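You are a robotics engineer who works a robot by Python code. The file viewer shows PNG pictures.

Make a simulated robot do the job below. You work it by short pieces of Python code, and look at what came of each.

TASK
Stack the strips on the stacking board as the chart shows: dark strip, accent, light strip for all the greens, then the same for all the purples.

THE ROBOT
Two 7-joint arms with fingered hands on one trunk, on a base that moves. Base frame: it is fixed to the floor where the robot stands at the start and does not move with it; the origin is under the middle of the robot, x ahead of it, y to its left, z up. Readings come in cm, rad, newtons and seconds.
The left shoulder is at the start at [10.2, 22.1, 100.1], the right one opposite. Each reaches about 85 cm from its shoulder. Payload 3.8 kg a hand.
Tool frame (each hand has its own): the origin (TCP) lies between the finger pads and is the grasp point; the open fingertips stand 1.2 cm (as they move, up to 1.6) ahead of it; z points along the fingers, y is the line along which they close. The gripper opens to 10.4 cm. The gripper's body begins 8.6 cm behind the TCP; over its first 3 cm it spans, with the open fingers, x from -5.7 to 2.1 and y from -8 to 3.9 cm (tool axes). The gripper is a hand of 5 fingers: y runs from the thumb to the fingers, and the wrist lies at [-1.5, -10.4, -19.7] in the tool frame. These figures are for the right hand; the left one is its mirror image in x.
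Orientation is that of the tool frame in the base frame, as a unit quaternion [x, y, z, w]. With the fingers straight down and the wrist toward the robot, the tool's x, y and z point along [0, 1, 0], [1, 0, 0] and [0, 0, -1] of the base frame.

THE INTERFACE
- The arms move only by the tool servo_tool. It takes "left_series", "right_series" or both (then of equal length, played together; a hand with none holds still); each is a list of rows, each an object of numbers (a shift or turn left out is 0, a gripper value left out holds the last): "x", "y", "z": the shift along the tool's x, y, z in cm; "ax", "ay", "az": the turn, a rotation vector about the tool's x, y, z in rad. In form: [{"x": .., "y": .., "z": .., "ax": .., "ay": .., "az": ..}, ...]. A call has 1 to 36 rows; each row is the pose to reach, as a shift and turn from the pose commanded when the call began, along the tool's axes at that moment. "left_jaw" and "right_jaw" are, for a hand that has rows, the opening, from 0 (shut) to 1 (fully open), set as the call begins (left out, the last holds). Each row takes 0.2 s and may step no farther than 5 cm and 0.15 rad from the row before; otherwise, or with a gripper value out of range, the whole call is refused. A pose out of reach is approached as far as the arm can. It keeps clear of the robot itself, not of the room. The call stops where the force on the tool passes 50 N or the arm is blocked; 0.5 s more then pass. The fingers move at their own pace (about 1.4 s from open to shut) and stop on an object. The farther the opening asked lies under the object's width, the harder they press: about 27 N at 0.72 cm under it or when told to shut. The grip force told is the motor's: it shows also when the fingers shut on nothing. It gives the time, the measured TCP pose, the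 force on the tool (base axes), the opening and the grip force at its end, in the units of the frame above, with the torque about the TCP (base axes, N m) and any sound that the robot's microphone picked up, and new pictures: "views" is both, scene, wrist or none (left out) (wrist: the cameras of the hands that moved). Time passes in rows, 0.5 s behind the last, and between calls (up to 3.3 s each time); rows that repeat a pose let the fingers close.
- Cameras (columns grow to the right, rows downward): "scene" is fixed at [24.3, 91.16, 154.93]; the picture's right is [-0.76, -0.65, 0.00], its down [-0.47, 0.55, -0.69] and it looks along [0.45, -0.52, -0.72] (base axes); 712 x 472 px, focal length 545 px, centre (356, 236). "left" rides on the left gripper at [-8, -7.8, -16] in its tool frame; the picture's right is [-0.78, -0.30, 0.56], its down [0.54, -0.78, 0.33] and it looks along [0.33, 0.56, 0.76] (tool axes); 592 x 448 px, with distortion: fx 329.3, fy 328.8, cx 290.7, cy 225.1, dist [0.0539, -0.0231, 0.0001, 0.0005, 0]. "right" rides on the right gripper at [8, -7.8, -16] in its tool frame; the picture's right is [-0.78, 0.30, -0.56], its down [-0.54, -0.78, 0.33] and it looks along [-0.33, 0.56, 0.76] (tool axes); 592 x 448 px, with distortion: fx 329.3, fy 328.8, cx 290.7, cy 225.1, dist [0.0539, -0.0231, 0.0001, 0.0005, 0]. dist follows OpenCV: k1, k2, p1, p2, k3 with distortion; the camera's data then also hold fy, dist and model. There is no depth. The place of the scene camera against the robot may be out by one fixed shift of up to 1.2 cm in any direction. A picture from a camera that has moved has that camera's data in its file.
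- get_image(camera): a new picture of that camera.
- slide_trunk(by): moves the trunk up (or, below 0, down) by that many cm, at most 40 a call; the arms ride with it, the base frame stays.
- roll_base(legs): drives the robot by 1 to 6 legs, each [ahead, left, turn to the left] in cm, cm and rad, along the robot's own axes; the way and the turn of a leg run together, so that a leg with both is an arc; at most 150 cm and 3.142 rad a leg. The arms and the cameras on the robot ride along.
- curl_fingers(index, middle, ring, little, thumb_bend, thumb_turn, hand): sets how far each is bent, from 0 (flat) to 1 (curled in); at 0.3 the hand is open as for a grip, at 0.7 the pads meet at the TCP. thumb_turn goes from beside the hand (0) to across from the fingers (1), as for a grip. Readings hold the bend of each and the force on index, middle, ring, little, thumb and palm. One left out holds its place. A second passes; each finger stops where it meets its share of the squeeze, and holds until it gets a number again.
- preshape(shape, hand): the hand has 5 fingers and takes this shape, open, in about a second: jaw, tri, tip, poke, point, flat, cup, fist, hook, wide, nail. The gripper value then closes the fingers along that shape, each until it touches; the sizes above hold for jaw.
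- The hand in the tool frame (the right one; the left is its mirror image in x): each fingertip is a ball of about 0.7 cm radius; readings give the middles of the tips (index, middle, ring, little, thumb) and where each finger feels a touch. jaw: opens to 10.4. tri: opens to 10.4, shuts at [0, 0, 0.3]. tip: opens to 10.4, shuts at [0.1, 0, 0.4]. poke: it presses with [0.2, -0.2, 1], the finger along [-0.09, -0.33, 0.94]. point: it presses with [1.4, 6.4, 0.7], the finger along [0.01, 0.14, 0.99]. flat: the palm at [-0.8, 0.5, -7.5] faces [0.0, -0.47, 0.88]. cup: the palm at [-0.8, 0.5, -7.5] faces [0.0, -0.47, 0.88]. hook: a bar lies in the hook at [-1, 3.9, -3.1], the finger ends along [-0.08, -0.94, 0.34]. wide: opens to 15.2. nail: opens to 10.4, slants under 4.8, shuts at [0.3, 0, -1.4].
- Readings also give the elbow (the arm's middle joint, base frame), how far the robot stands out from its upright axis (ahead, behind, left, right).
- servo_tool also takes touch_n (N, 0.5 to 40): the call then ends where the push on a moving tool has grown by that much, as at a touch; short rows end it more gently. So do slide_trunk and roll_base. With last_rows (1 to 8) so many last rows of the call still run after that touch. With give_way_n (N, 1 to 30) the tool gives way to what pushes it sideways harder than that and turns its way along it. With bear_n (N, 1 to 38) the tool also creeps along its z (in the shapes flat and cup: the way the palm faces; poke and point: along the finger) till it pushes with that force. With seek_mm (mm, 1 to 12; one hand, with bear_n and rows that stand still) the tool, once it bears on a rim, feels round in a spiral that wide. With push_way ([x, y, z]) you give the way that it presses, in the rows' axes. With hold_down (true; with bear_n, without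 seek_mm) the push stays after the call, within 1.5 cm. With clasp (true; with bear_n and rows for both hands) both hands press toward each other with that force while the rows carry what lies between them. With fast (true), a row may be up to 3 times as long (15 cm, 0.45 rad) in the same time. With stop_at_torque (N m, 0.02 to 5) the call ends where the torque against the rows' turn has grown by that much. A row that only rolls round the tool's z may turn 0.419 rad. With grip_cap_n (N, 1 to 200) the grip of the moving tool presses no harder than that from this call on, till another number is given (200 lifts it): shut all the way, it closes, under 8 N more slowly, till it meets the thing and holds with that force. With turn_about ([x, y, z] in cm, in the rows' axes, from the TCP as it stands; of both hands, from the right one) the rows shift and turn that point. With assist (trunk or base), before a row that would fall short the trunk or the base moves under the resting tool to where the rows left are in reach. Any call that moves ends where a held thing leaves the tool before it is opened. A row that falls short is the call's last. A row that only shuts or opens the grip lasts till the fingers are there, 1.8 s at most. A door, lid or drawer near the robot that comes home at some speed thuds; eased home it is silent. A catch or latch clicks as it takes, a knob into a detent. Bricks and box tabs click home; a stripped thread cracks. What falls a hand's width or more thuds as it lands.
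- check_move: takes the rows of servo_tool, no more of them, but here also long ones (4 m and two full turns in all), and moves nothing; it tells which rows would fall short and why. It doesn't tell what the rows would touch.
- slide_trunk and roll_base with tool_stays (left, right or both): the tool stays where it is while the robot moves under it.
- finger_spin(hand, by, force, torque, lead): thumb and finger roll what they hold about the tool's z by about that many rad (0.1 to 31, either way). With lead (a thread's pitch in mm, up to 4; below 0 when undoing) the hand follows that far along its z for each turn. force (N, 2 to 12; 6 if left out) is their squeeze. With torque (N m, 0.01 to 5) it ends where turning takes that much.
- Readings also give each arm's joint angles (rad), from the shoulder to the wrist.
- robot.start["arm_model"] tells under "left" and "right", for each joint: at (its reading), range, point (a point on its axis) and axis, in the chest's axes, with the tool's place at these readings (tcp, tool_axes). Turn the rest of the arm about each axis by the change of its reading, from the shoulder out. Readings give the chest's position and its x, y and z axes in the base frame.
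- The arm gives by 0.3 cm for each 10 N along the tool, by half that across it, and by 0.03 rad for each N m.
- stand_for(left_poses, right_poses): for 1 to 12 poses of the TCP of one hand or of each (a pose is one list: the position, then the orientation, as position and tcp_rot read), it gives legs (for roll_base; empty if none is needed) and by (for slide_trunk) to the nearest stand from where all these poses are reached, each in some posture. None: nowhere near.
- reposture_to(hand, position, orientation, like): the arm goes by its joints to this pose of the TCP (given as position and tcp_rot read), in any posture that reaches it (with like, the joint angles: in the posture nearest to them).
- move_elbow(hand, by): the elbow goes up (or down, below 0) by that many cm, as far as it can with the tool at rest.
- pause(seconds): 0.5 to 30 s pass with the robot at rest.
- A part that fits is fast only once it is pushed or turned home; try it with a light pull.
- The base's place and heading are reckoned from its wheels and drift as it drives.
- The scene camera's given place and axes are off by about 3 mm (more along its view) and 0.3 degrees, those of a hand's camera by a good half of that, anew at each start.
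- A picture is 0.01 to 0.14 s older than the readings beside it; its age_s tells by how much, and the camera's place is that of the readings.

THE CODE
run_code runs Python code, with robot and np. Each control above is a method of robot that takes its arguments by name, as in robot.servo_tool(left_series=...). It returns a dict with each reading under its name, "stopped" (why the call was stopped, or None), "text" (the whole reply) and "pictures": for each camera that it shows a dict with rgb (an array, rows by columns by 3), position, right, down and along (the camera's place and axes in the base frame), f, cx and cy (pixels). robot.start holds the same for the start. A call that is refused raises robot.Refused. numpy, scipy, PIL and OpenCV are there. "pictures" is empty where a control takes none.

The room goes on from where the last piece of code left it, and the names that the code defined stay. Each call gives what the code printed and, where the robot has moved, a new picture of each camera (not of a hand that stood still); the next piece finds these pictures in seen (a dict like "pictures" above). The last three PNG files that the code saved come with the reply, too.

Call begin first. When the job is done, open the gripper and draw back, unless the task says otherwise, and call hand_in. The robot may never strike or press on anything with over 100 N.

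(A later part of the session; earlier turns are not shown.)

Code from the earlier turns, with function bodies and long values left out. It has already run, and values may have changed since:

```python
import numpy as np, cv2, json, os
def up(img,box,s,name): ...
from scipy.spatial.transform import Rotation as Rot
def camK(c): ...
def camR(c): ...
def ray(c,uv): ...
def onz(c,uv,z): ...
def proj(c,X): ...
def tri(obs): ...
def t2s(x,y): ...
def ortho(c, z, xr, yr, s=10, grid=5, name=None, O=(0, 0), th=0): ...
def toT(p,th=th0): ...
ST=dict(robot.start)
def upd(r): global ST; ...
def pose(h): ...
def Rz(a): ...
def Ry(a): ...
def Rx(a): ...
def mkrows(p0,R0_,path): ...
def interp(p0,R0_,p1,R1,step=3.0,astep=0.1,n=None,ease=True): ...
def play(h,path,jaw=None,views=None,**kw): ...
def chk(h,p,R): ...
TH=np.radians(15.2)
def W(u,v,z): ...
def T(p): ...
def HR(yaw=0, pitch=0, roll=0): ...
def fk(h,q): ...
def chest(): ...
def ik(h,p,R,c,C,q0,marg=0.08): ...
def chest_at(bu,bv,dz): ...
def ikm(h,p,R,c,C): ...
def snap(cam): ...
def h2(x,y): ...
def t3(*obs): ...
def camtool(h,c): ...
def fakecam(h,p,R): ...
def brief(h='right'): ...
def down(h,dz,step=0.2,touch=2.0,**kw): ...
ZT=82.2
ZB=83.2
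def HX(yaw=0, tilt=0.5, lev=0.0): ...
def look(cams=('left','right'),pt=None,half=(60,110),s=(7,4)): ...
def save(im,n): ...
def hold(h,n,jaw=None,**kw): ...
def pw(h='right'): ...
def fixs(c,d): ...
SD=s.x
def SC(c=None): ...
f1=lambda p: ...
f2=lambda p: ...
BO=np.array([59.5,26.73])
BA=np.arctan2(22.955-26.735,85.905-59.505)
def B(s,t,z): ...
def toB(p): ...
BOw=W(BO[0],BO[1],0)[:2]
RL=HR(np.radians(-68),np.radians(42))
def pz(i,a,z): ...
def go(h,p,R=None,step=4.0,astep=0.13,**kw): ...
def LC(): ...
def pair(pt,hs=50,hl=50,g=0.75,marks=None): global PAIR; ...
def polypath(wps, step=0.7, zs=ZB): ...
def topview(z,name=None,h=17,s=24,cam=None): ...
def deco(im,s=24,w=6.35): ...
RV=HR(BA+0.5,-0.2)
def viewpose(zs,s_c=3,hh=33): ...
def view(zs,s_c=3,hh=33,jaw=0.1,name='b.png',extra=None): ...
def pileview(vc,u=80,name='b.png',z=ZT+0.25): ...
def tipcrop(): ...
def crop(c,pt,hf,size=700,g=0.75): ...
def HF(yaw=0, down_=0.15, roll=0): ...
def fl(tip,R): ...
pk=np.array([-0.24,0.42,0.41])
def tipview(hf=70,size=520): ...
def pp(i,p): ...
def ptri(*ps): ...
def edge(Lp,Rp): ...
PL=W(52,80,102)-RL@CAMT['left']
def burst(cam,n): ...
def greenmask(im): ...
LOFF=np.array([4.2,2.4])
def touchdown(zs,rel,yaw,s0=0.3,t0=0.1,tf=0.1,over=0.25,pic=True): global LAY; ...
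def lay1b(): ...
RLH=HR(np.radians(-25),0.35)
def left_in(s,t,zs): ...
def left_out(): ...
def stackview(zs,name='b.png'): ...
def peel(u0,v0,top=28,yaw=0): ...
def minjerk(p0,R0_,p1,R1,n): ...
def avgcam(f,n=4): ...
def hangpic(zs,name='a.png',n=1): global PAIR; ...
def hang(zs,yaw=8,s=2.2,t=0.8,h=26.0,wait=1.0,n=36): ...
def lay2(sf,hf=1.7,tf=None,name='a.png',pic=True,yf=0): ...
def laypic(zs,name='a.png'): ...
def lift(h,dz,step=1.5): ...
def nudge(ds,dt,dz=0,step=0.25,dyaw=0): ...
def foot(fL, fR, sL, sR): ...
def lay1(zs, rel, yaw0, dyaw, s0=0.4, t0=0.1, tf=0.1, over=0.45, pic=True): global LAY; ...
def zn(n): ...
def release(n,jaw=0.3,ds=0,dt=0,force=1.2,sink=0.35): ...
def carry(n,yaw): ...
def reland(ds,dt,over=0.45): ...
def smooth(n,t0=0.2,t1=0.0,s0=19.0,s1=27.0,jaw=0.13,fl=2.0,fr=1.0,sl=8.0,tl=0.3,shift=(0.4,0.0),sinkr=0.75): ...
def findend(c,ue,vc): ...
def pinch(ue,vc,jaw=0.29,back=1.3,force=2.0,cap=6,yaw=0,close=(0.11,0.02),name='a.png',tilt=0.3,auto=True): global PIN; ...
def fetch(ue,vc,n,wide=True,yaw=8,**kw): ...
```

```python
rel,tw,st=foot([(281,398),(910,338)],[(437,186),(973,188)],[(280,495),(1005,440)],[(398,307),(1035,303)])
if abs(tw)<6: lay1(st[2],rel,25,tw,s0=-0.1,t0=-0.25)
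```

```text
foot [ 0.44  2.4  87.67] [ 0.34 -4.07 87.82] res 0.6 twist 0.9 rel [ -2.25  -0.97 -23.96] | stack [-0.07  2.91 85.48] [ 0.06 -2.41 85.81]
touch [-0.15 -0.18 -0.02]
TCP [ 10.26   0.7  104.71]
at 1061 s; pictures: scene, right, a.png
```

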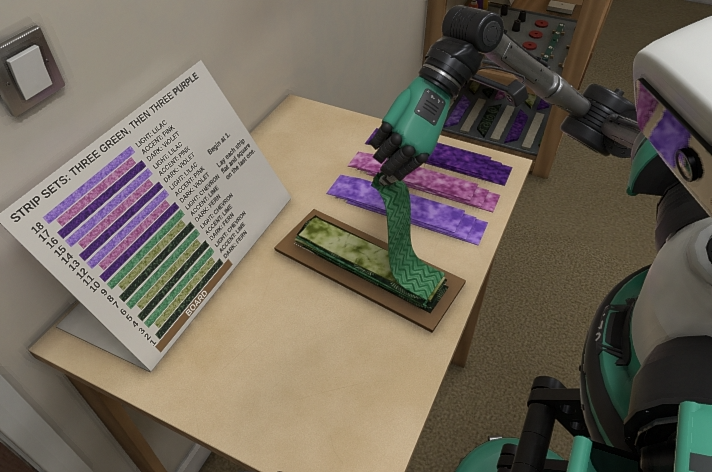

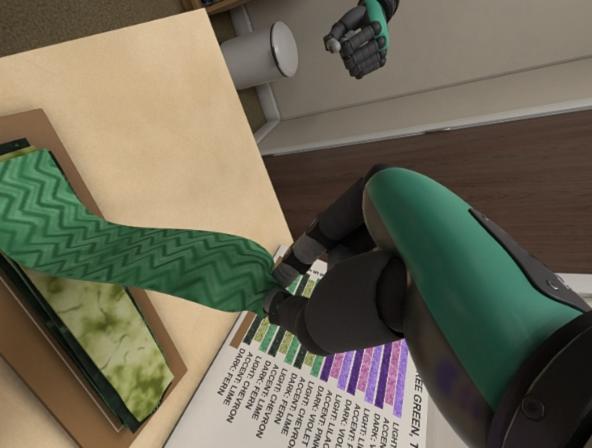

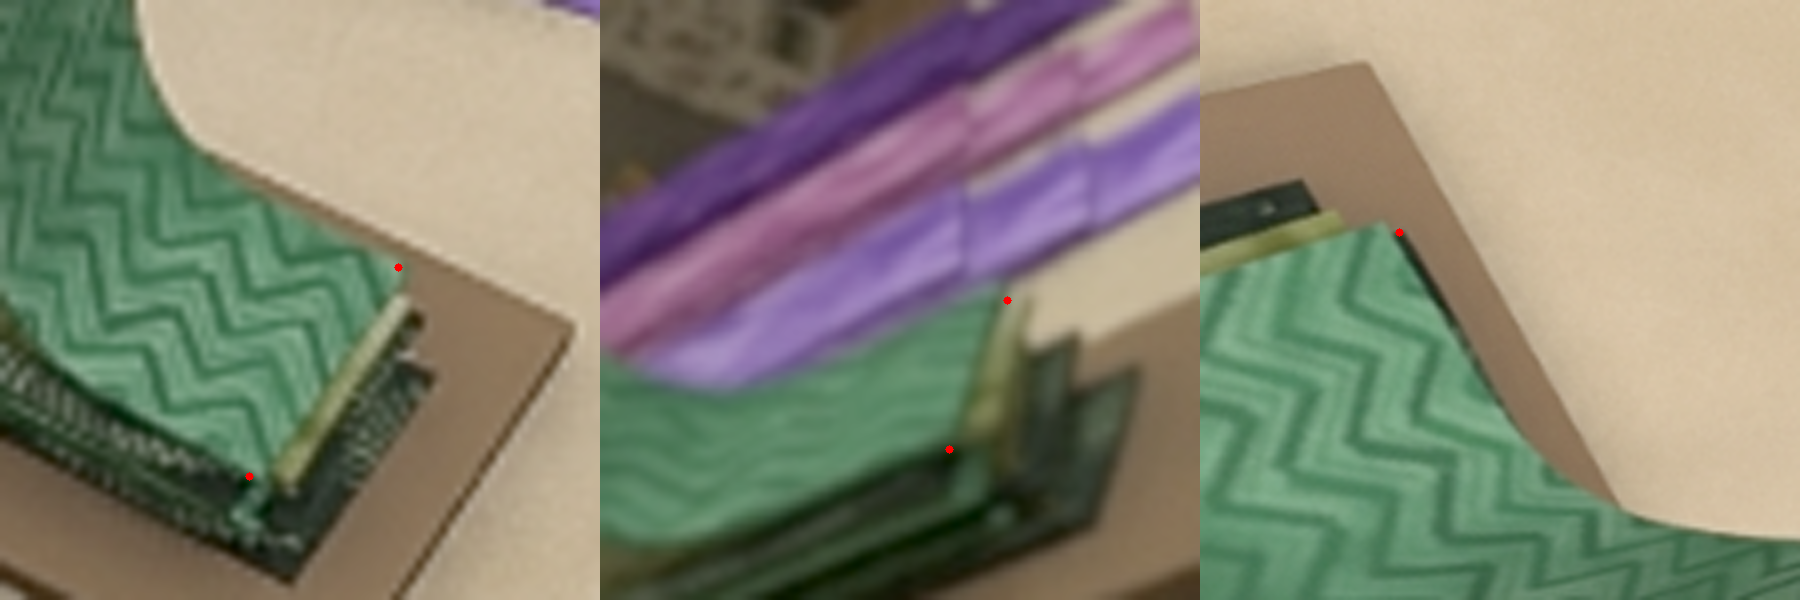

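```python
print(ptri((256,480),(957,438),None),ptri((406,270),(1005,282),None))
lay2(24.75,hf=2.1,tf=0.1)
```

```text
(array([ 0.39,  3.34, 85.82]), array([ 0.1,  0. , -0.1,  0. ])) (array([ 0.35, -2.88, 86.08]), array([-0.2, -0.1,  0.3, -0.2]))
TCP [24.68  0.11 87.62]
at 1068 s; pictures: scene, right, a.png
```

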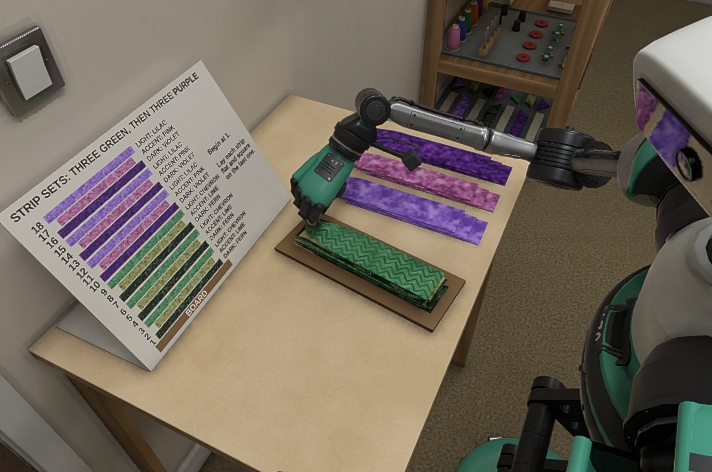

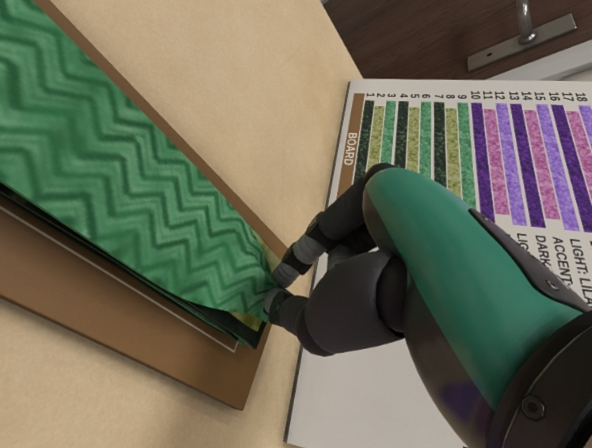

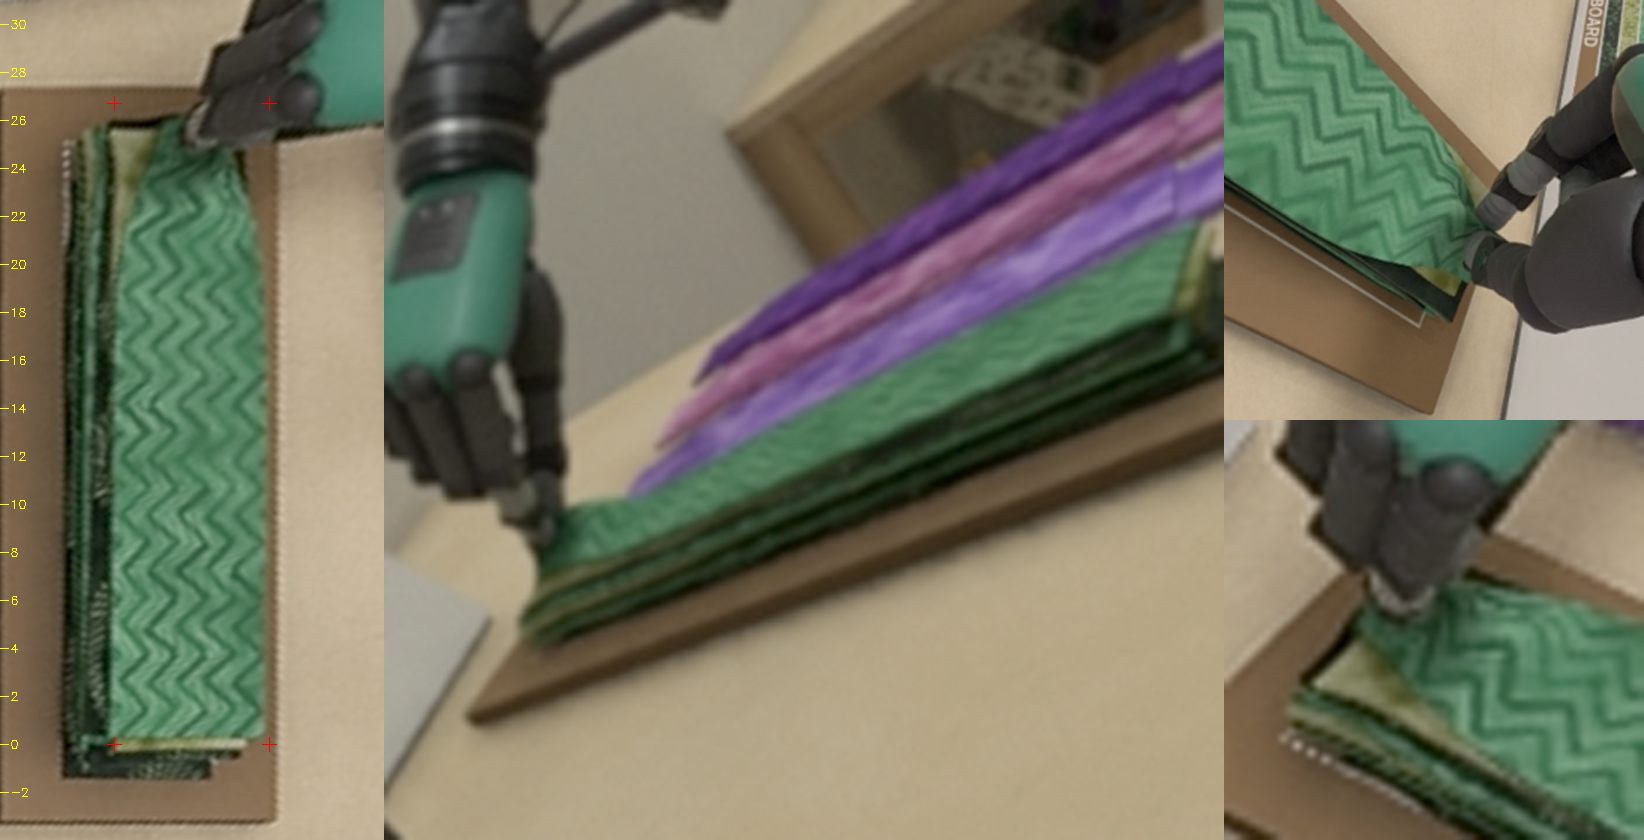

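```python
release(9,ds=0.15,dt=0.0,sink=0.4);N=9
```

```text
right pos [84.17 23.1  86.68] F [-0.5, 1.2, 0.7] w 0.46 gf 6.4 ff [0.0, 0.0, 0.1, 0.0, 0.1, 0.0] tips [0.04, 0.6, 0.38] [-0.04, -0.86, 0.33] t 1070.7
right pos [84.11 23.17 86.57] F [0.0, -0.1, 0.3] w 2.94 gf 0.1 ff [0.0, 0.1, 0.1, 0.0, 0.0, 0.1] tips [0.03, 2.23, 0.39] [0.01, -2.37, 0.34] t 1072.9
at 1079 s; pictures: scene, right, b.png
```

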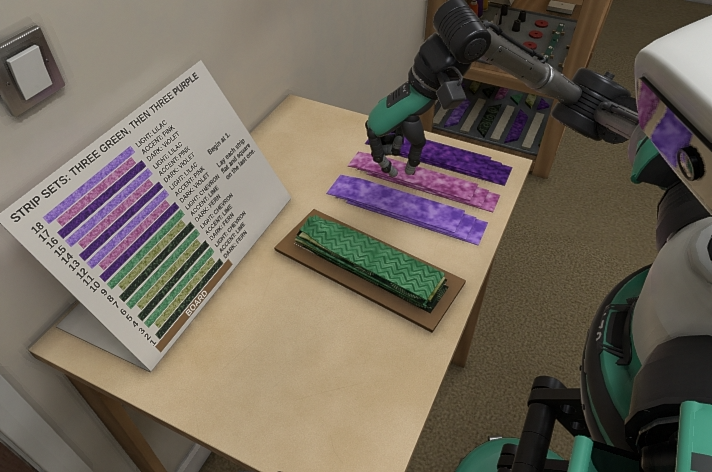

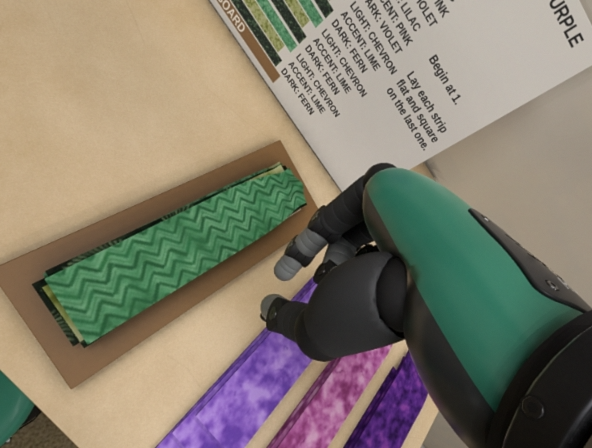

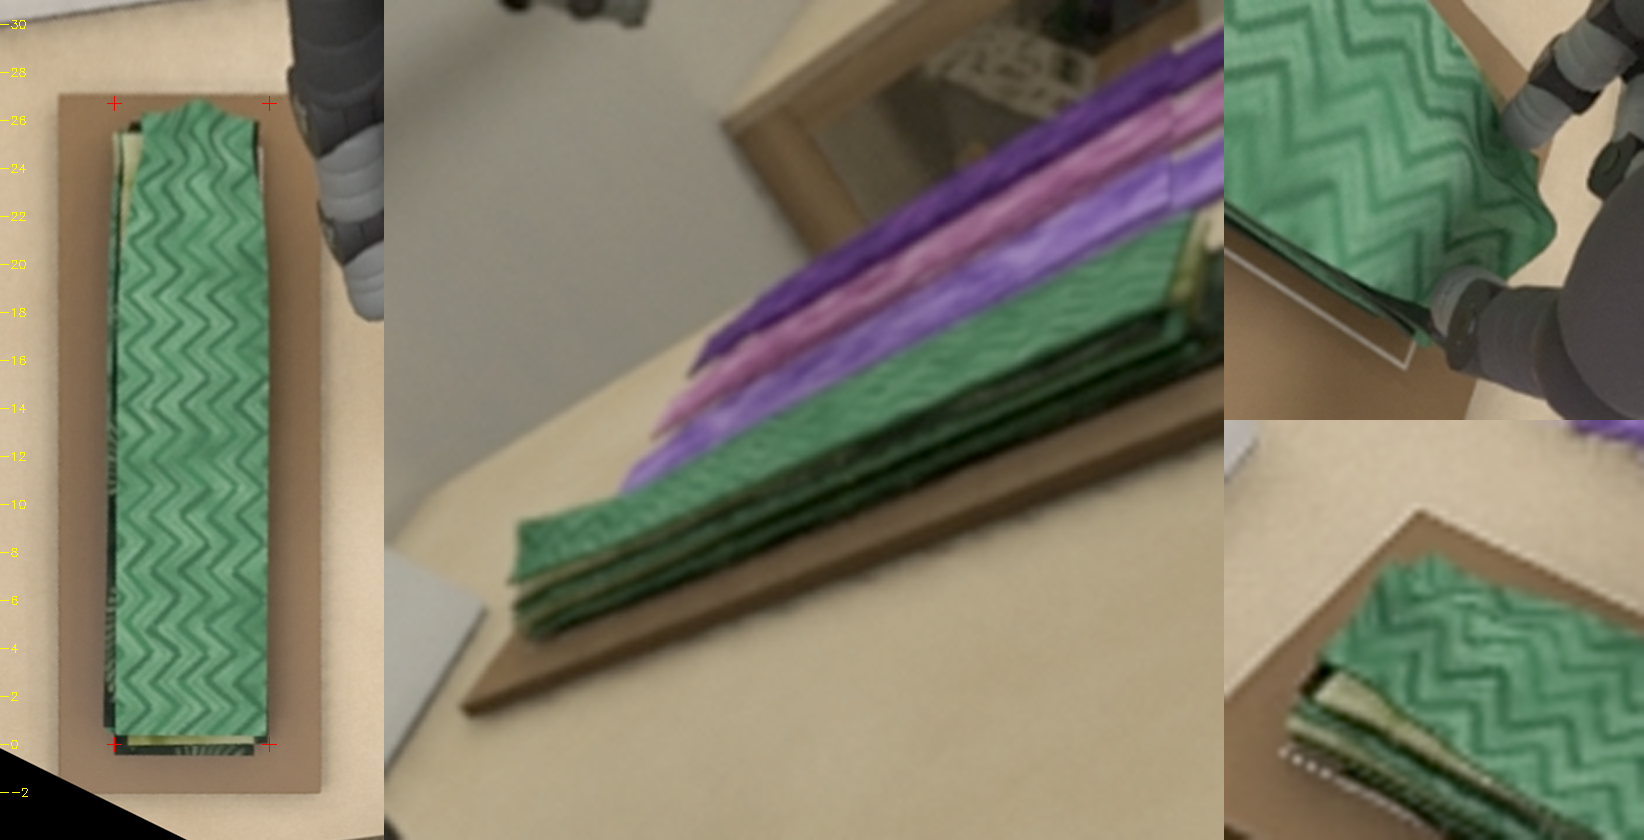

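```python
smooth(9,t0=0.1,t1=0.0,tl=0.1,shift=(0.28,0.0))
```

```text
left tip [ 7.79  0.26 86.03] [-0.2, -0.1, 0.9]
right [27.17 -0.03 86.43] [0.0, -0.6, -0.3] left [1.4, -0.2, 1.0]
go err left [-0.03 -0.01  0.54] 0.002 [2.04, 1.412, -2.021, 2.356, 1.319, -0.353, 0.215] 1.059, 0.675, -0.646, 1.478, 1.379, -1.3, -1.084]
right_elbow: [48.15, 14.73, 101.19]
left joints allow a turn about the tool's z of: [0.0, 0.0]
trunk travel left (down, up): [-21.8, 23.8]
robot x, y, heading: [13.51, 46.22, 0.258]
stands out: [65.5, 37.2, 57.5, 46.8]
chest position: [14.85, 46.51, 114.52]
chest axes: [[0.9566, 0.251, -0.1483], [-0.2538, 0.9673, -0.0001], [0.1435, 0.0378, 0.9889]]
Traceback (most recent call last):
  File "code124", line 1, in <module>
    smooth(9,t0=0.1,t1=0.0,tl=0.1,shift=(0.28,0.0))
    ~~~~~~^^^^^^^^^^^^^^^^^^^^^^^^^^^^^^^^^^^^^^^^^
  File "code103", line 14, in smooth
    left_out()
    ~~~~~~~~^^
  File "code72", line 10, in left_out
    for pt,R_ in [(W(70,52,97),HR(np.radians(-50),0.45)),(PL,RL)]: go('left',pt,R_)
                                                                   ~~^^^^^^^^^^^^^^
  File "code32", line 8, in go
    print('go err',h,p1-np.array(p),round(ea,3),ST[h+'_joint angles'],r['text'][-400:]); raise RuntimeError('fell short')
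                                                                                         ^^^^^^^^^^^^^^^^^^^^^^^^^^^^^^^^
RuntimeError: fell short
at 1108 s; pictures: scene, right, left
```

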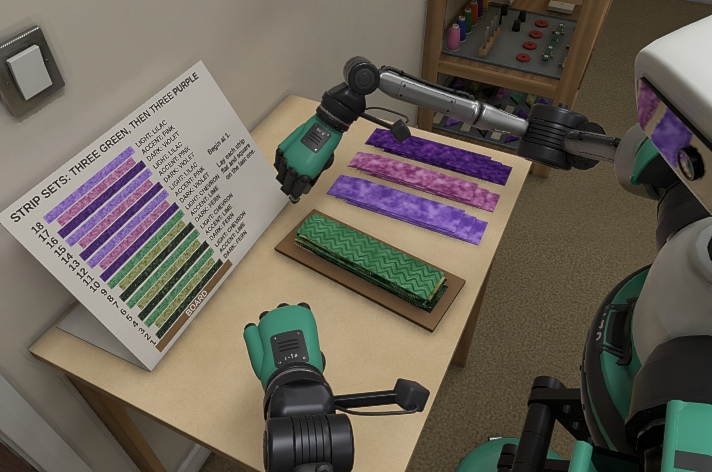

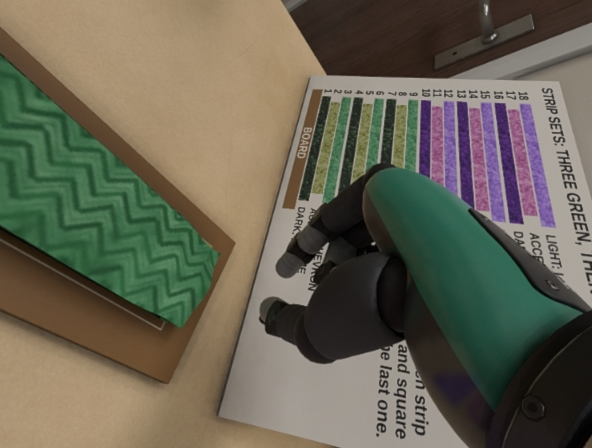

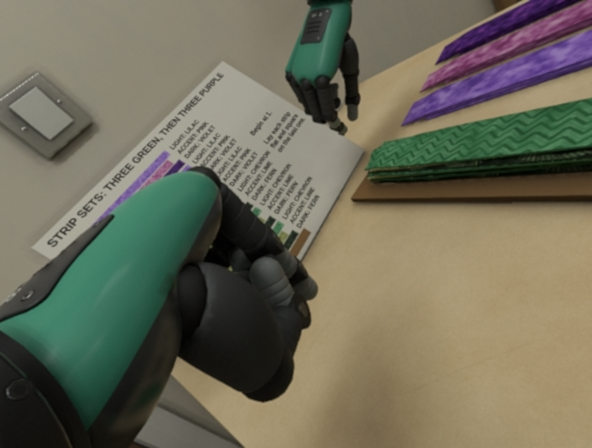

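```python
print(ST['text'][:1800])
print(ST['left_elbow'],T(ST['left_elbow']))
print({k:np.round(v['range'],2) for k,v in zip(range(7),robot.start['arm_model']['left']['joints'])} if 'joints' in robot.start['arm_model']['left'] else robot.start['arm_model']['left'])
```

```text
time_s: 1107.8
left_position: [53.89, 68.52, 97.54]
left_tcp_rot: [0.863, 0.452, 0.104, 0.198]
left_contact_force: [-0.9, 0.0, 0.5]
left_wrist_torque: [-0.01, 0.01, -0.02]
left_grip_width: 0.01
left_grip_force: 0.1
left_shape: poke
left_bend: [0.71, 0.93, 0.95, 0.96, 1.0, 1.0]
left_finger forces: [0.1, 0.1, 0.1, 0.0, 0.0, 0.0]
left_fingertips: [[-0.21, -0.01, 0.33], [0.91, -0.43, -4.69], [2.52, -0.62, -5.51], [3.68, -0.87, -6.06], [-0.62, -0.22, -4.15]]
left_joint angles: [2.04, 1.412, -2.021, 2.356, 1.319, -0.353, 0.215]
left_elbow: [12.45, 98.2, 114.91]
right_position: [77.33, 44.75, 92.43]
right_tcp_rot: [-0.062, 0.983, 0.02, 0.172]
right_contact_force: [-0.2, 0.2, -0.4]
right_wrist_torque: [-0.01, 0.0, 0.0]
right_grip_width: 1.48
right_grip_force: 0.1
right_shape: tip
right_bend: [0.64, 0.93, 0.95, 0.96, 0.65, 1.0]
right_finger forces: [0.0, 0.0, 0.1, 0.0, 0.1, 0.1]
right_fingertips: [[0.12, 1.39, 0.35], [-0.91, -0.34, -4.71], [-2.53, -0.69, -5.5], [-3.72, -0.84, -6.16], [0.08, -1.54, 0.26]]
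right_joint angles: [1.059, 0.675, -0.646, 1.478, 1.379, -1.3, -1.084]
right_elbow: [48.15, 14.73, 101.19]
left joints allow a turn about the tool's z of: [0.0, 0.0]
trunk travel left (down, up): [-21.8, 23.8]
robot x, y, heading: [13.51, 46.22, 0.258]
stands out: [65.5, 37.2, 57.5, 46.8]
chest position: [14.85, 46.51, 114.52]
chest axes: [[0.9566, 0.251, -0.1483], [-0.2538, 0.9673, -0.0001], [0.1435, 0.0378, 0.9889]]
[12.45, 98.2, 114.91] [ 37.76  91.5  114.91]
{'at': [0.48049, 1.66138, 0.88907, 1.7298, 1.72089, -1.94238, 0.24574], 'range': [[-1.15192, 2.96706], [-0.40143, 2.56563], [-2.56563, 2.56563], [0.03491, 2.51327], [-2.86234, 2.86234], [-2.00713, 2.00713], [-3.00197, 3.00197]], 'point': [[3.96, 15.19, 0.02], [3.96, 22.1, 0.02], [3.59, 30.82, 0.72], [3.33, 50.97, 5.26], [5.46, 51.46, 15.94], [10.03, 46.4, 37.17], [14.59, 46.39, 34.09]], 'axis': [[0.0, -1.0, -0.0001], [0.8866, 0.0, 0.4625], [0.0419, -0.9959, -0.0804], [0.9787, 0.0571, -0.1973], [-0.2051, 0.2272, -0.952], [-0.1369, -0.9698, -0.2019], [-0.8285, 0.0004, 0.56]], 'slides': [False, False, False, False, False, False, False], 'tcp': [26.31, 44.89, 21.91], 'tool_axes': [[0.0007, 1.0, 0.0003], [0.9459, -0.0008, 0.3246], [0.3246, 0.0001, -0.9459]]}
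at 1108 s; pictures: none, as the robot has not moved
```

```python
print(SD,LOFF,BO,BA,BOw,T(PL),RLH,pk)
try:
    go('left',PL,RL)
except Exception as e: print(e)
upd(robot.preshape(shape='fist',hand='left'))
stackview(zn(9))
```

```text
[ 0.63  0.43 -0.18 -0.  ] [4.2 2.4] [59.5  26.73] -0.14221522194945715 [50.41 41.4 ] [65.6  67.7  95.33] [[ 0.17  0.93  0.34]
 [ 0.99 -0.16 -0.06]
 [ 0.    0.34 -0.94]] [-0.24  0.42  0.41]
at 1115 s; pictures: scene, right, left, b.png
```

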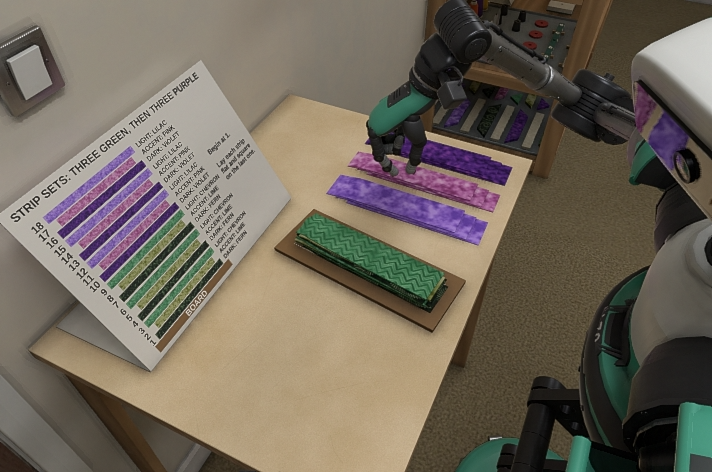

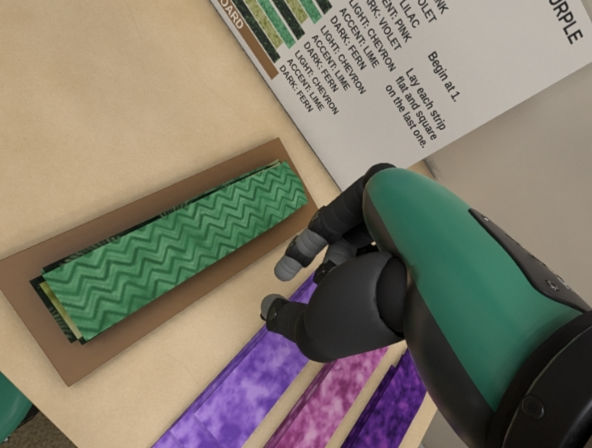

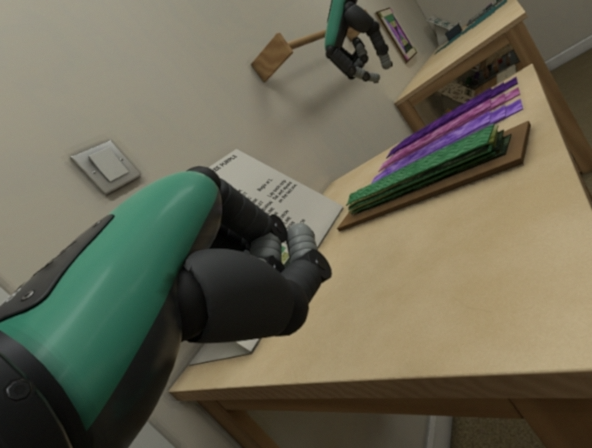

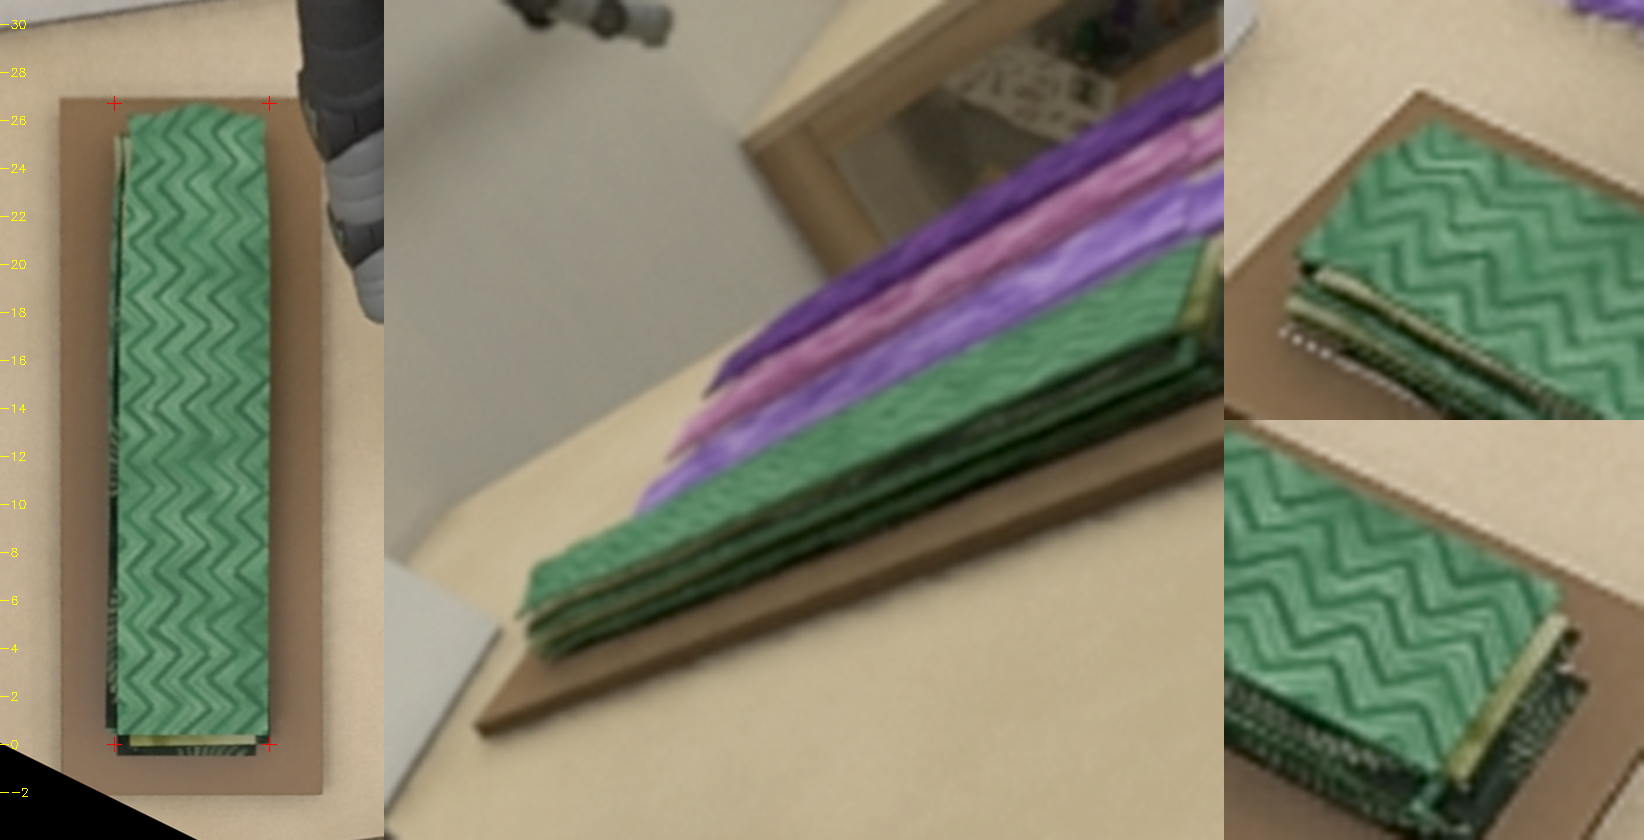

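```python
def spread(n,s=25.0,t=0.0,f=1.3,j0=0.05,j1=0.25,h0=1.9,pic=True):
    zs=zn(n);RF=HX(BA,0.3,0.025)
    go('right',B(s-1,t,zs+7),RF,jaw=j0)
    go('right',B(s,t,zs+h0+0.8),RF,step=1.5)
    go('right',B(s,t,zs+h0),RF,step=0.5)
    go('right',B(s,t,zs+0.6),RF,step=0.25)
    hold('right',5,bear_n=f,push_way=pw());print(toB(pose('right')[0])-[0,0,zs],ST['right_contact_force'])
    hold('right',5,jaw=j1,bear_n=f,push_way=pw());print(toB(pose('right')[0])-[0,0,zs],ST['right_contact_force'])
    lift('right',1.5,0.5);lift('right',4)
    if pic: stackview(zs)
spread(9,s=24.9,t=-0.15)
```

```text
[24.92 -0.02  0.45] [0.8, 0.0, 0.3]
[25.08 -0.06  0.19] [0.1, -0.5, 0.9]
at 1132 s; pictures: scene, b.png
```

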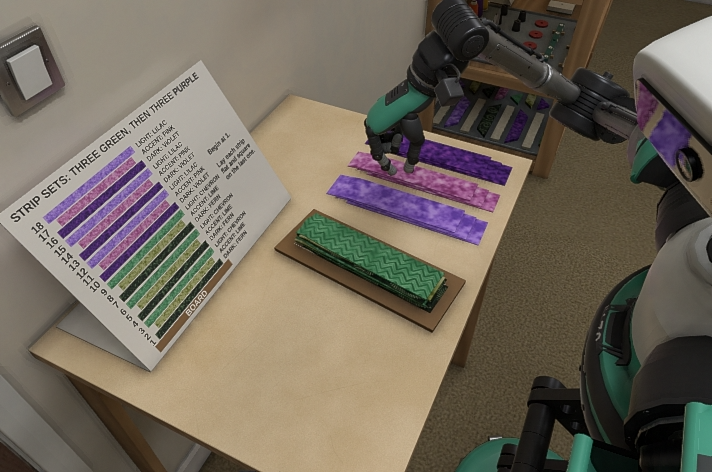

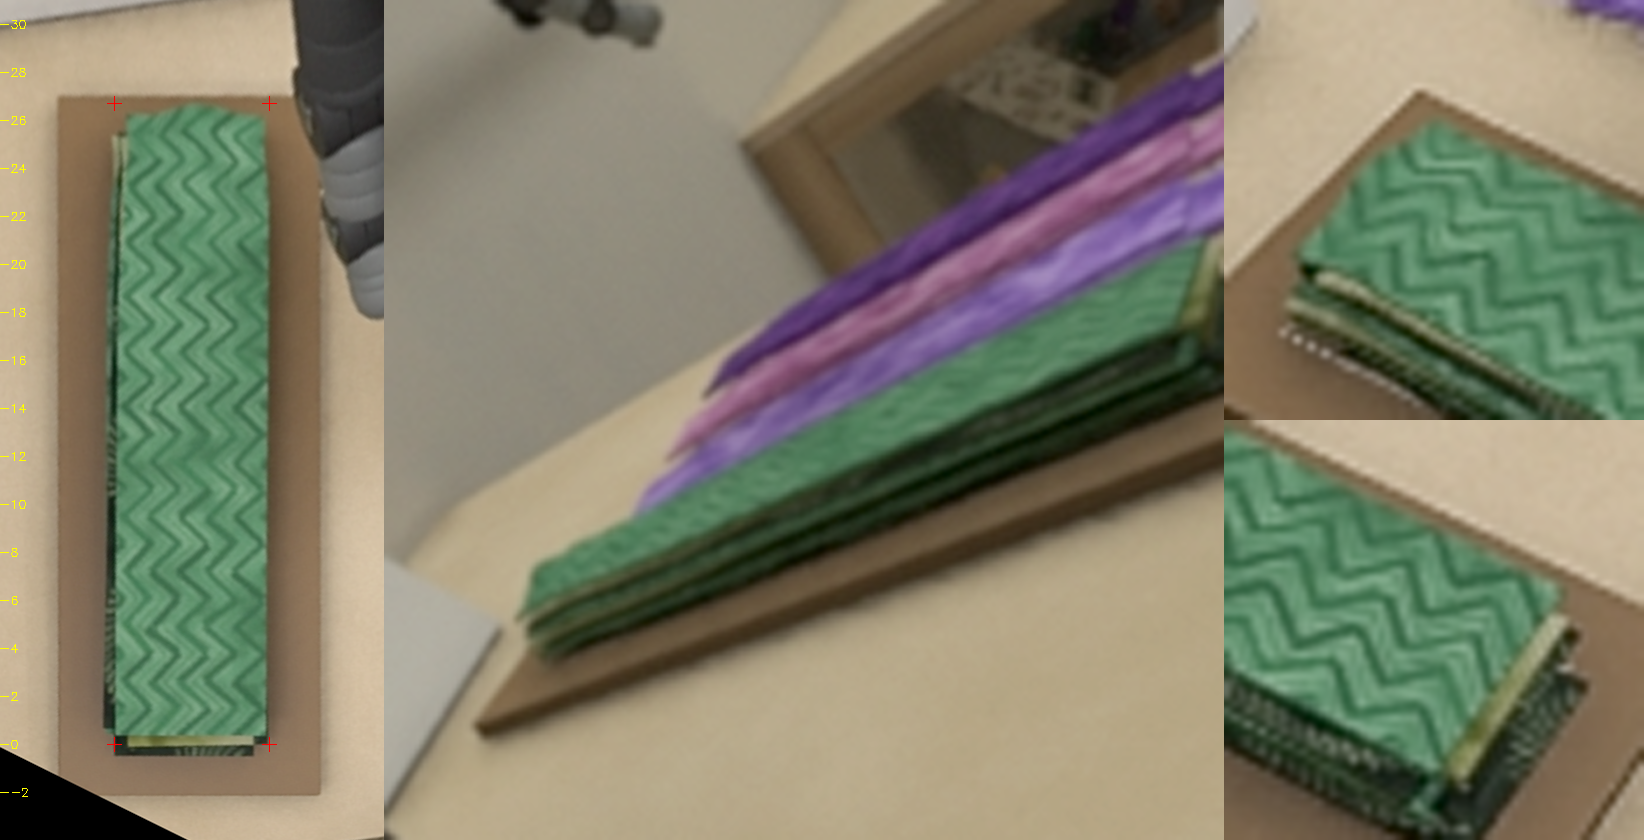

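```python
def tripic(pt,name='a.png',n=2,hfs=(30,30,60)):
    global PAIR
    cs=[avgcam(SC,n),avgcam(LC,n),avgcam(lambda:snap('right'),n)];ims=[];PAIR=[];size=600
    for c,hf in zip(cs,hfs):
        uv=proj(c,pt)[0].astype(int);H_,W_=c['rgb'].shape[:2];n_=int(2*hf)
        x0=int(np.clip(uv[0]-hf,0,W_-n_));y0=int(np.clip(uv[1]-hf,0,H_-n_));k=size/n_
        im=(255*(c['rgb'][y0:y0+n_,x0:x0+n_]/255.)**0.7).astype(np.uint8)
        im=cv2.resize(im,(size,size),interpolation=cv2.INTER_CUBIC)
        ims.append(im);PAIR.append((c,x0,y0,k))
    save(np.hstack(ims),name)
tripic(B(25,0,zn(9)))
```

```text
at 1132 s; pictures: a.png
```

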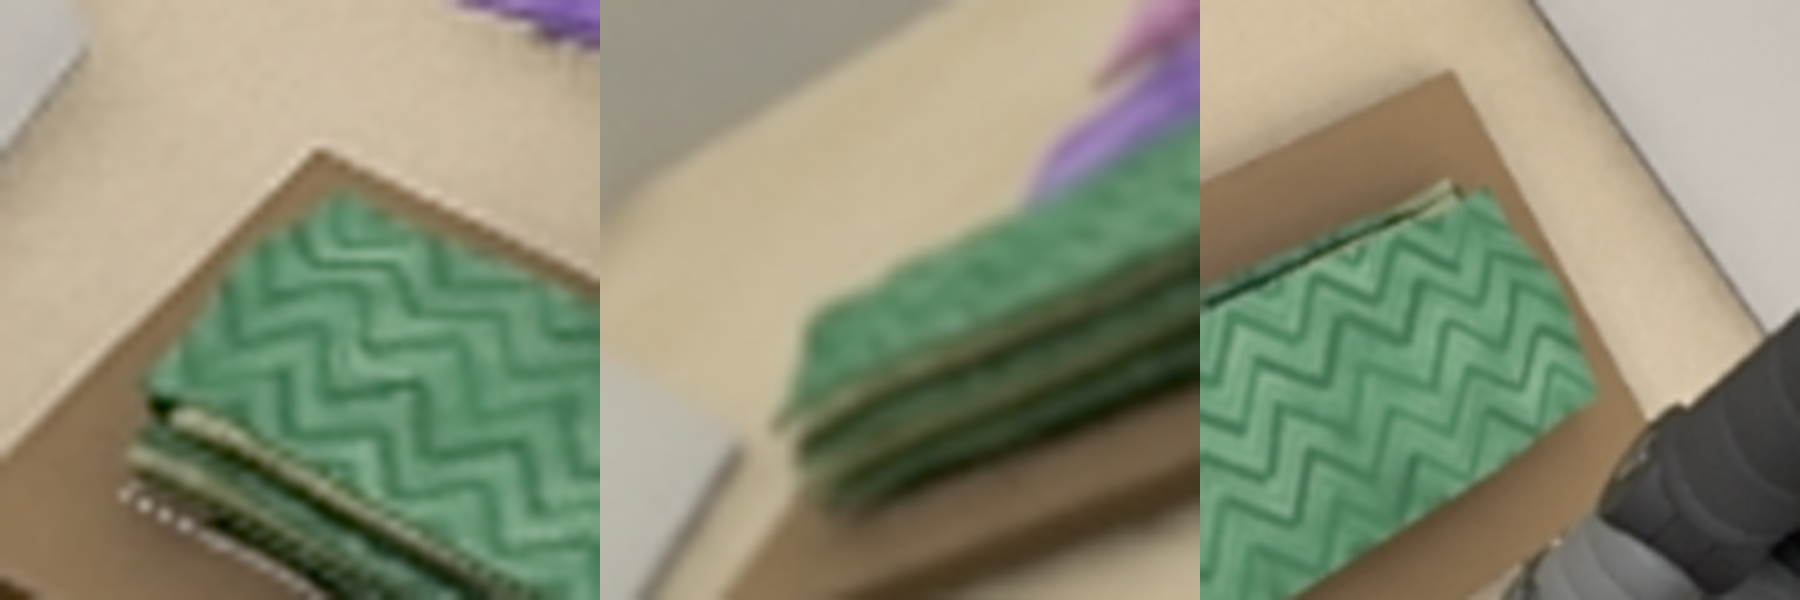

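```python
print('L',ptri((143,385),(775,432),(1483,187)))
print('R',ptri((340,186),None,(1597,398)))
print('M',ptri((240,257),(812,320),(1562,280)))
print('board corner',ptri((320,148),None,None) if 0 else '')
print(zn(9))
```

```text
L (array([26.57,  2.94, 85.96]), array([-0.6, -0.1,  2. , -0.3,  1.2, -2.1]))
R (array([26.42, -3.06, 85.88]), array([ 0.6,  0.7,  1.2, -0.6]))
M (array([26.56,  0.05, 86.84]), array([-0.7, -0.5,  1.8, -0.2,  0.6, -1.8]))
board corner 
86.2
at 1132 s; pictures: none, as the robot has not moved
```

```python
def boardfit(c):
    s=20;im=ortho(c,ZB,(-7,34),(-10,10),s,grid=0,O=BOw,th=TH+BA).astype(float)
    g=cv2.GaussianBlur(im.sum(2),(0,0),1.0)
    def edge(prof,a,b,sign):
        d=np.gradient(prof)*sign;i=a+np.argmax(d[a:b]);w=d[i-3:i+4].clip(0);return (np.arange(i-3,i+4)*w).sum()/w.sum()+0.5
    row=lambda ss:int((34-ss)*s);col=lambda tt:int((10-tt)*s)
    Ls=[(ss,10-edge(g[row(ss)-4:row(ss)+5].mean(0),col(7.6),col(4.6),-1)/s) for ss in range(0,21,2)]
    Rs=[(ss,10-edge(g[row(ss)-4:row(ss)+5].mean(0),col(-4.6),col(-7.6),1)/s) for ss in range(0,15,2)]
    Ns=[(tt,34-edge(g[:,col(tt)-4:col(tt)+5].mean(1),row(-1.2),row(-4.5),1)/s) for tt in (-4,-2,0,2,4)]
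    Fs=[(tt,34-edge(g[:,col(tt)-3:col(tt)+4].mean(1),row(31.5),row(27.8),-1)/s) for tt in (4.5,4.9)]
    Ls,Rs,Ns,Fs=map(np.array,(Ls,Rs,Ns,Fs))
    a1=np.polyfit(Ls[:,0],Ls[:,1],1);a2=np.polyfit(Rs[:,0],Rs[:,1],1)
    return np.array([Ns[:,1].mean(),Fs[:,1].mean(),np.polyval(a1,5),np.polyval(a2,5),np.degrees(a1[0]),np.degrees(a2[0])])
def boardmeas():
    out=[]
    for sc,hh in [(3,33),(6,30),(1,30),(4,34)]:
        go('right',viewpose(zn(9),sc,hh),RV,jaw=0.1);upd(robot.pause(seconds=0.6))
        f=boardfit(snap('right'));out.append(f);print(f)
    return np.mean(out,0)
REF0=boardmeas();print(REF0)
print(ST['right_joint angles'],ST['right_elbow'],T(ST['right_elbow']))
```

```text
[-2.65 29.03  6.09 -5.85  0.02  0.04]
code130:5: RuntimeWarning: invalid value encountered in scalar divide
  d=np.gradient(prof)*sign;i=a+np.argmax(d[a:b]);w=d[i-3:i+4].clip(0);return (np.arange(i-3,i+4)*w).sum()/w.sum()+0.5
[  nan 29.17   nan -5.91   nan  0.16]
[-2.6  29.15  6.02 -5.94 -0.07  0.01]
[-2.45 29.13  6.17 -5.82 -0.05  0.08]
[  nan 29.12   nan -5.88   nan  0.07]
[1.14, 0.942, -0.578, 2.084, 1.26, -1.778, 0.489] [46.09, 8.5, 106.43] [ 46.71  -3.88 106.43]
at 1138 s; pictures: scene, right
```

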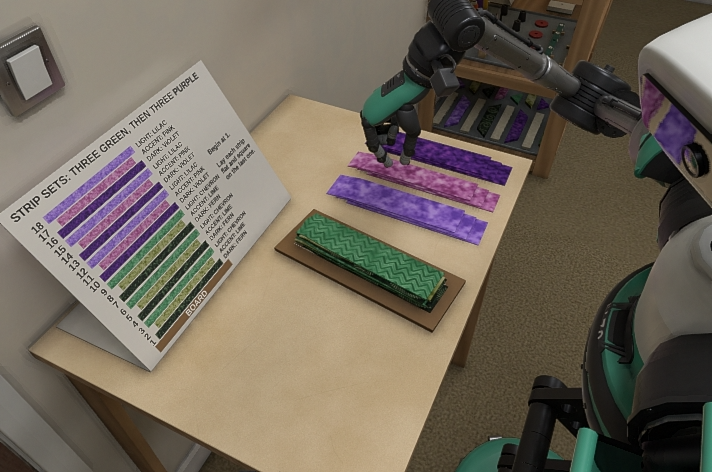

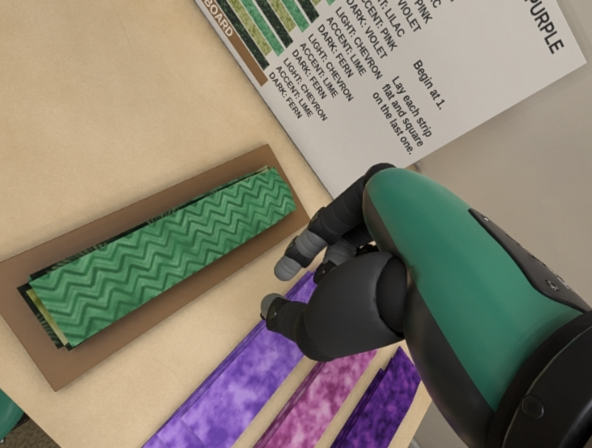

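```python
REF0=np.array([-2.57,29.12,6.09,-5.88,0.0,0.05])
c=SC()
print('shelf foot',T(onz(c,[(543,176)],0)[0]),'table corners',T(onz(c,[(534,158),(291,95)],ZT)))
print(T(np.r_[ST['robot x, y, heading'][:2],0]))
print(robot.stand_for(right_poses=[list(W(87,-10.3,83.6))+list(Rot.from_matrix(HX(0,0.3,0.025)).as_quat())])['text'][:400])
```

```text
shelf foot [  52.36 -120.22    0.  ] table corners [[ 53.08 -18.05  82.2 ]
 [112.38 -17.5   82.2 ]]
[25.16 41.06  0.  ]
legs: [[15.0, -15.0, 0.0]]
by: 0.0
at 1138 s; pictures: scene
```

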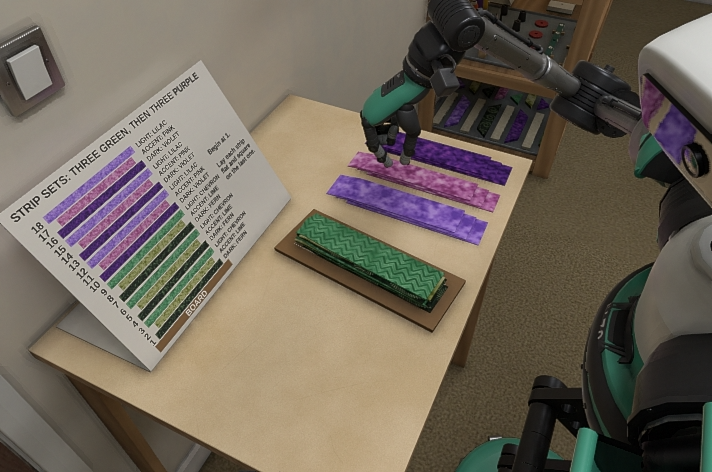

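```python
go('right',W(66,28,110),HX(0,0.4,0.025))
r=upd(robot.roll_base(legs=[[0,-19,0]]));print(r['stopped'],ST['robot x, y, heading'],T(np.r_[ST['robot x, y, heading'][:2],0]))
print(T(pose('left')[0]),T(pose('right')[0]))
out=[]
for sc,hh in [(3,33),(1,30),(4,34),(2,32)]:
    go('right',viewpose(zn(9),sc,hh),RV,jaw=0.1);upd(robot.pause(seconds=0.6))
    f=boardfit(snap('right'));out.append(f);print(f)
REF1=np.nanmean(out,0);print(REF1-REF0)
print(chk('right',W(87,-10.3,83.6),HX(0,0.3,0.025))[:300])
```

```text
None [18.27, 27.45, 0.261] [24.83 21.7   0.  ]
[65.46 48.58 95.22] [ 66.03   8.87 109.91]
[-2.46 29.27  5.95 -6.02  0.06  0.19]
[-2.48 29.27  5.9  -6.06  0.11  0.17]
[-2.44 29.13  5.99 -5.99  0.03  0.12]
[-2.58 29.27  5.98 -6.03  0.02  0.09]
[ 0.08  0.11 -0.14 -0.15  0.05  0.09]
every row is in reach
right fingertips at the last pose, as now bent (base frame): [[86.3, 13.9, 83.4], [86.3, 12.1, 88.5], [87.6, 12.1, 89.8], [88.4, 12.2, 90.7], [87.1, 11.5, 83.5]]
at 1153 s; pictures: scene, right, left
```

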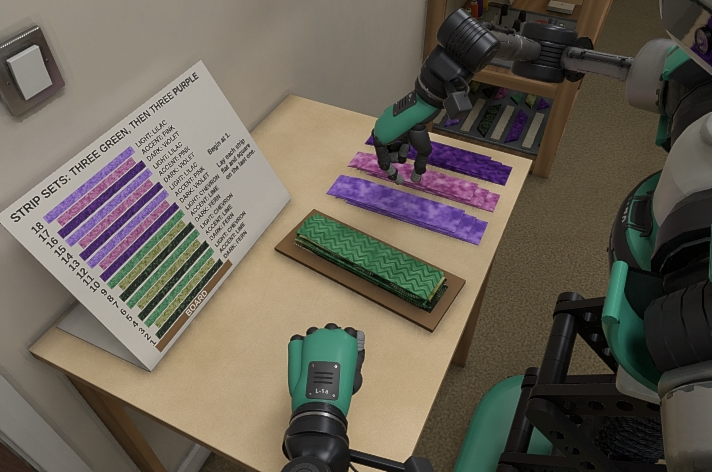

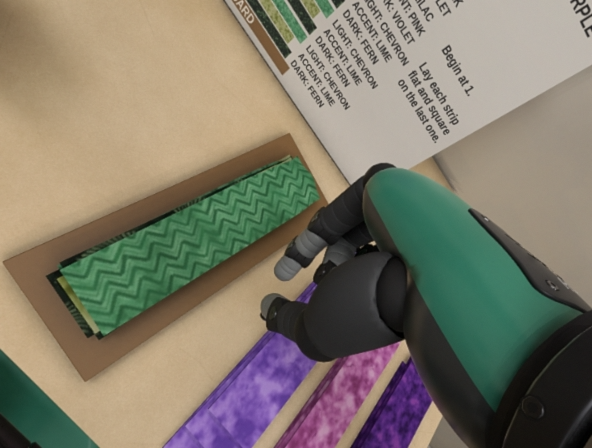

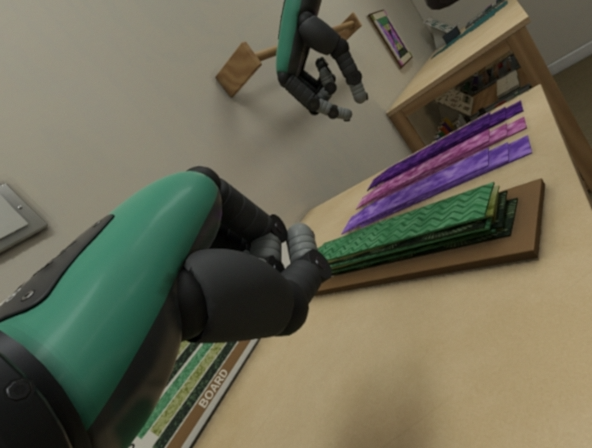

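```python
d=B(0.1,-0.145,0)-B(0,0,0)
BO=BO+T(d)[:2];BOw=B(0,0,0)[:2];BA=BA+np.radians(0.07);SD=SD+np.r_[d[:2],0,0]
c=LC();pL,RLn=pose('left');cam=np.array(c['position']);print(T(cam))
def trycam(u,v,z,yaw,pit=0):
    Rr=Rz(np.radians(yaw));ax=Rr@np.array([np.cos(TH),np.sin(TH),0]);Rr=Rot.from_rotvec(ax*np.radians(pit)).as_matrix()@Rr
    c2=dict(c);c2['position']=W(u,v,z)
    for k in ('right','down','along'): c2[k]=Rr@np.array(c[k])
    pts=proj(c2,[B(-2,3,84),B(0,-3,93),B(27,3,86),B(27,-3,90)])
    P=W(u,v,z)+Rr@(pL-cam);print((u,v,z,yaw,pit),pts.round(0).tolist(),'TCP',T(P));return P,Rr@RLn
for a in [(52,68,102,0),(52,68,102,4),(50,68,104,3),(48,66,104,0),(46,66,104,0),(50,68,104,3,6)]: trycam(*a)
```

```text
[ 51.91  60.67 102.09]
(52, 68, 102, 0, 0) [[518.0, 185.0], [466.0, 104.0], [323.0, 240.0], [326.0, 203.0]] TCP [65.75 55.78 95.08]
(52, 68, 102, 4, 0) [[548.0, 171.0], [496.0, 86.0], [341.0, 226.0], [344.0, 189.0]] TCP [66.57 56.77 95.08]
(50, 68, 104, 3, 0) [[527.0, 198.0], [478.0, 116.0], [335.0, 242.0], [338.0, 206.0]] TCP [64.37 56.51 97.08]
(48, 66, 104, 0, 0) [[487.0, 223.0], [440.0, 143.0], [310.0, 262.0], [313.0, 225.0]] TCP [61.75 53.78 97.08]
(46, 66, 104, 0, 0) [[468.0, 230.0], [424.0, 151.0], [302.0, 265.0], [305.0, 229.0]] TCP [59.75 53.78 97.08]
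(50, 68, 104, 3, 6) [[507.0, 160.0], [458.0, 79.0], [323.0, 217.0], [323.0, 180.0]] TCP [64.33 57.3  95.84]
at 1153 s; pictures: none, as the robot has not moved
```

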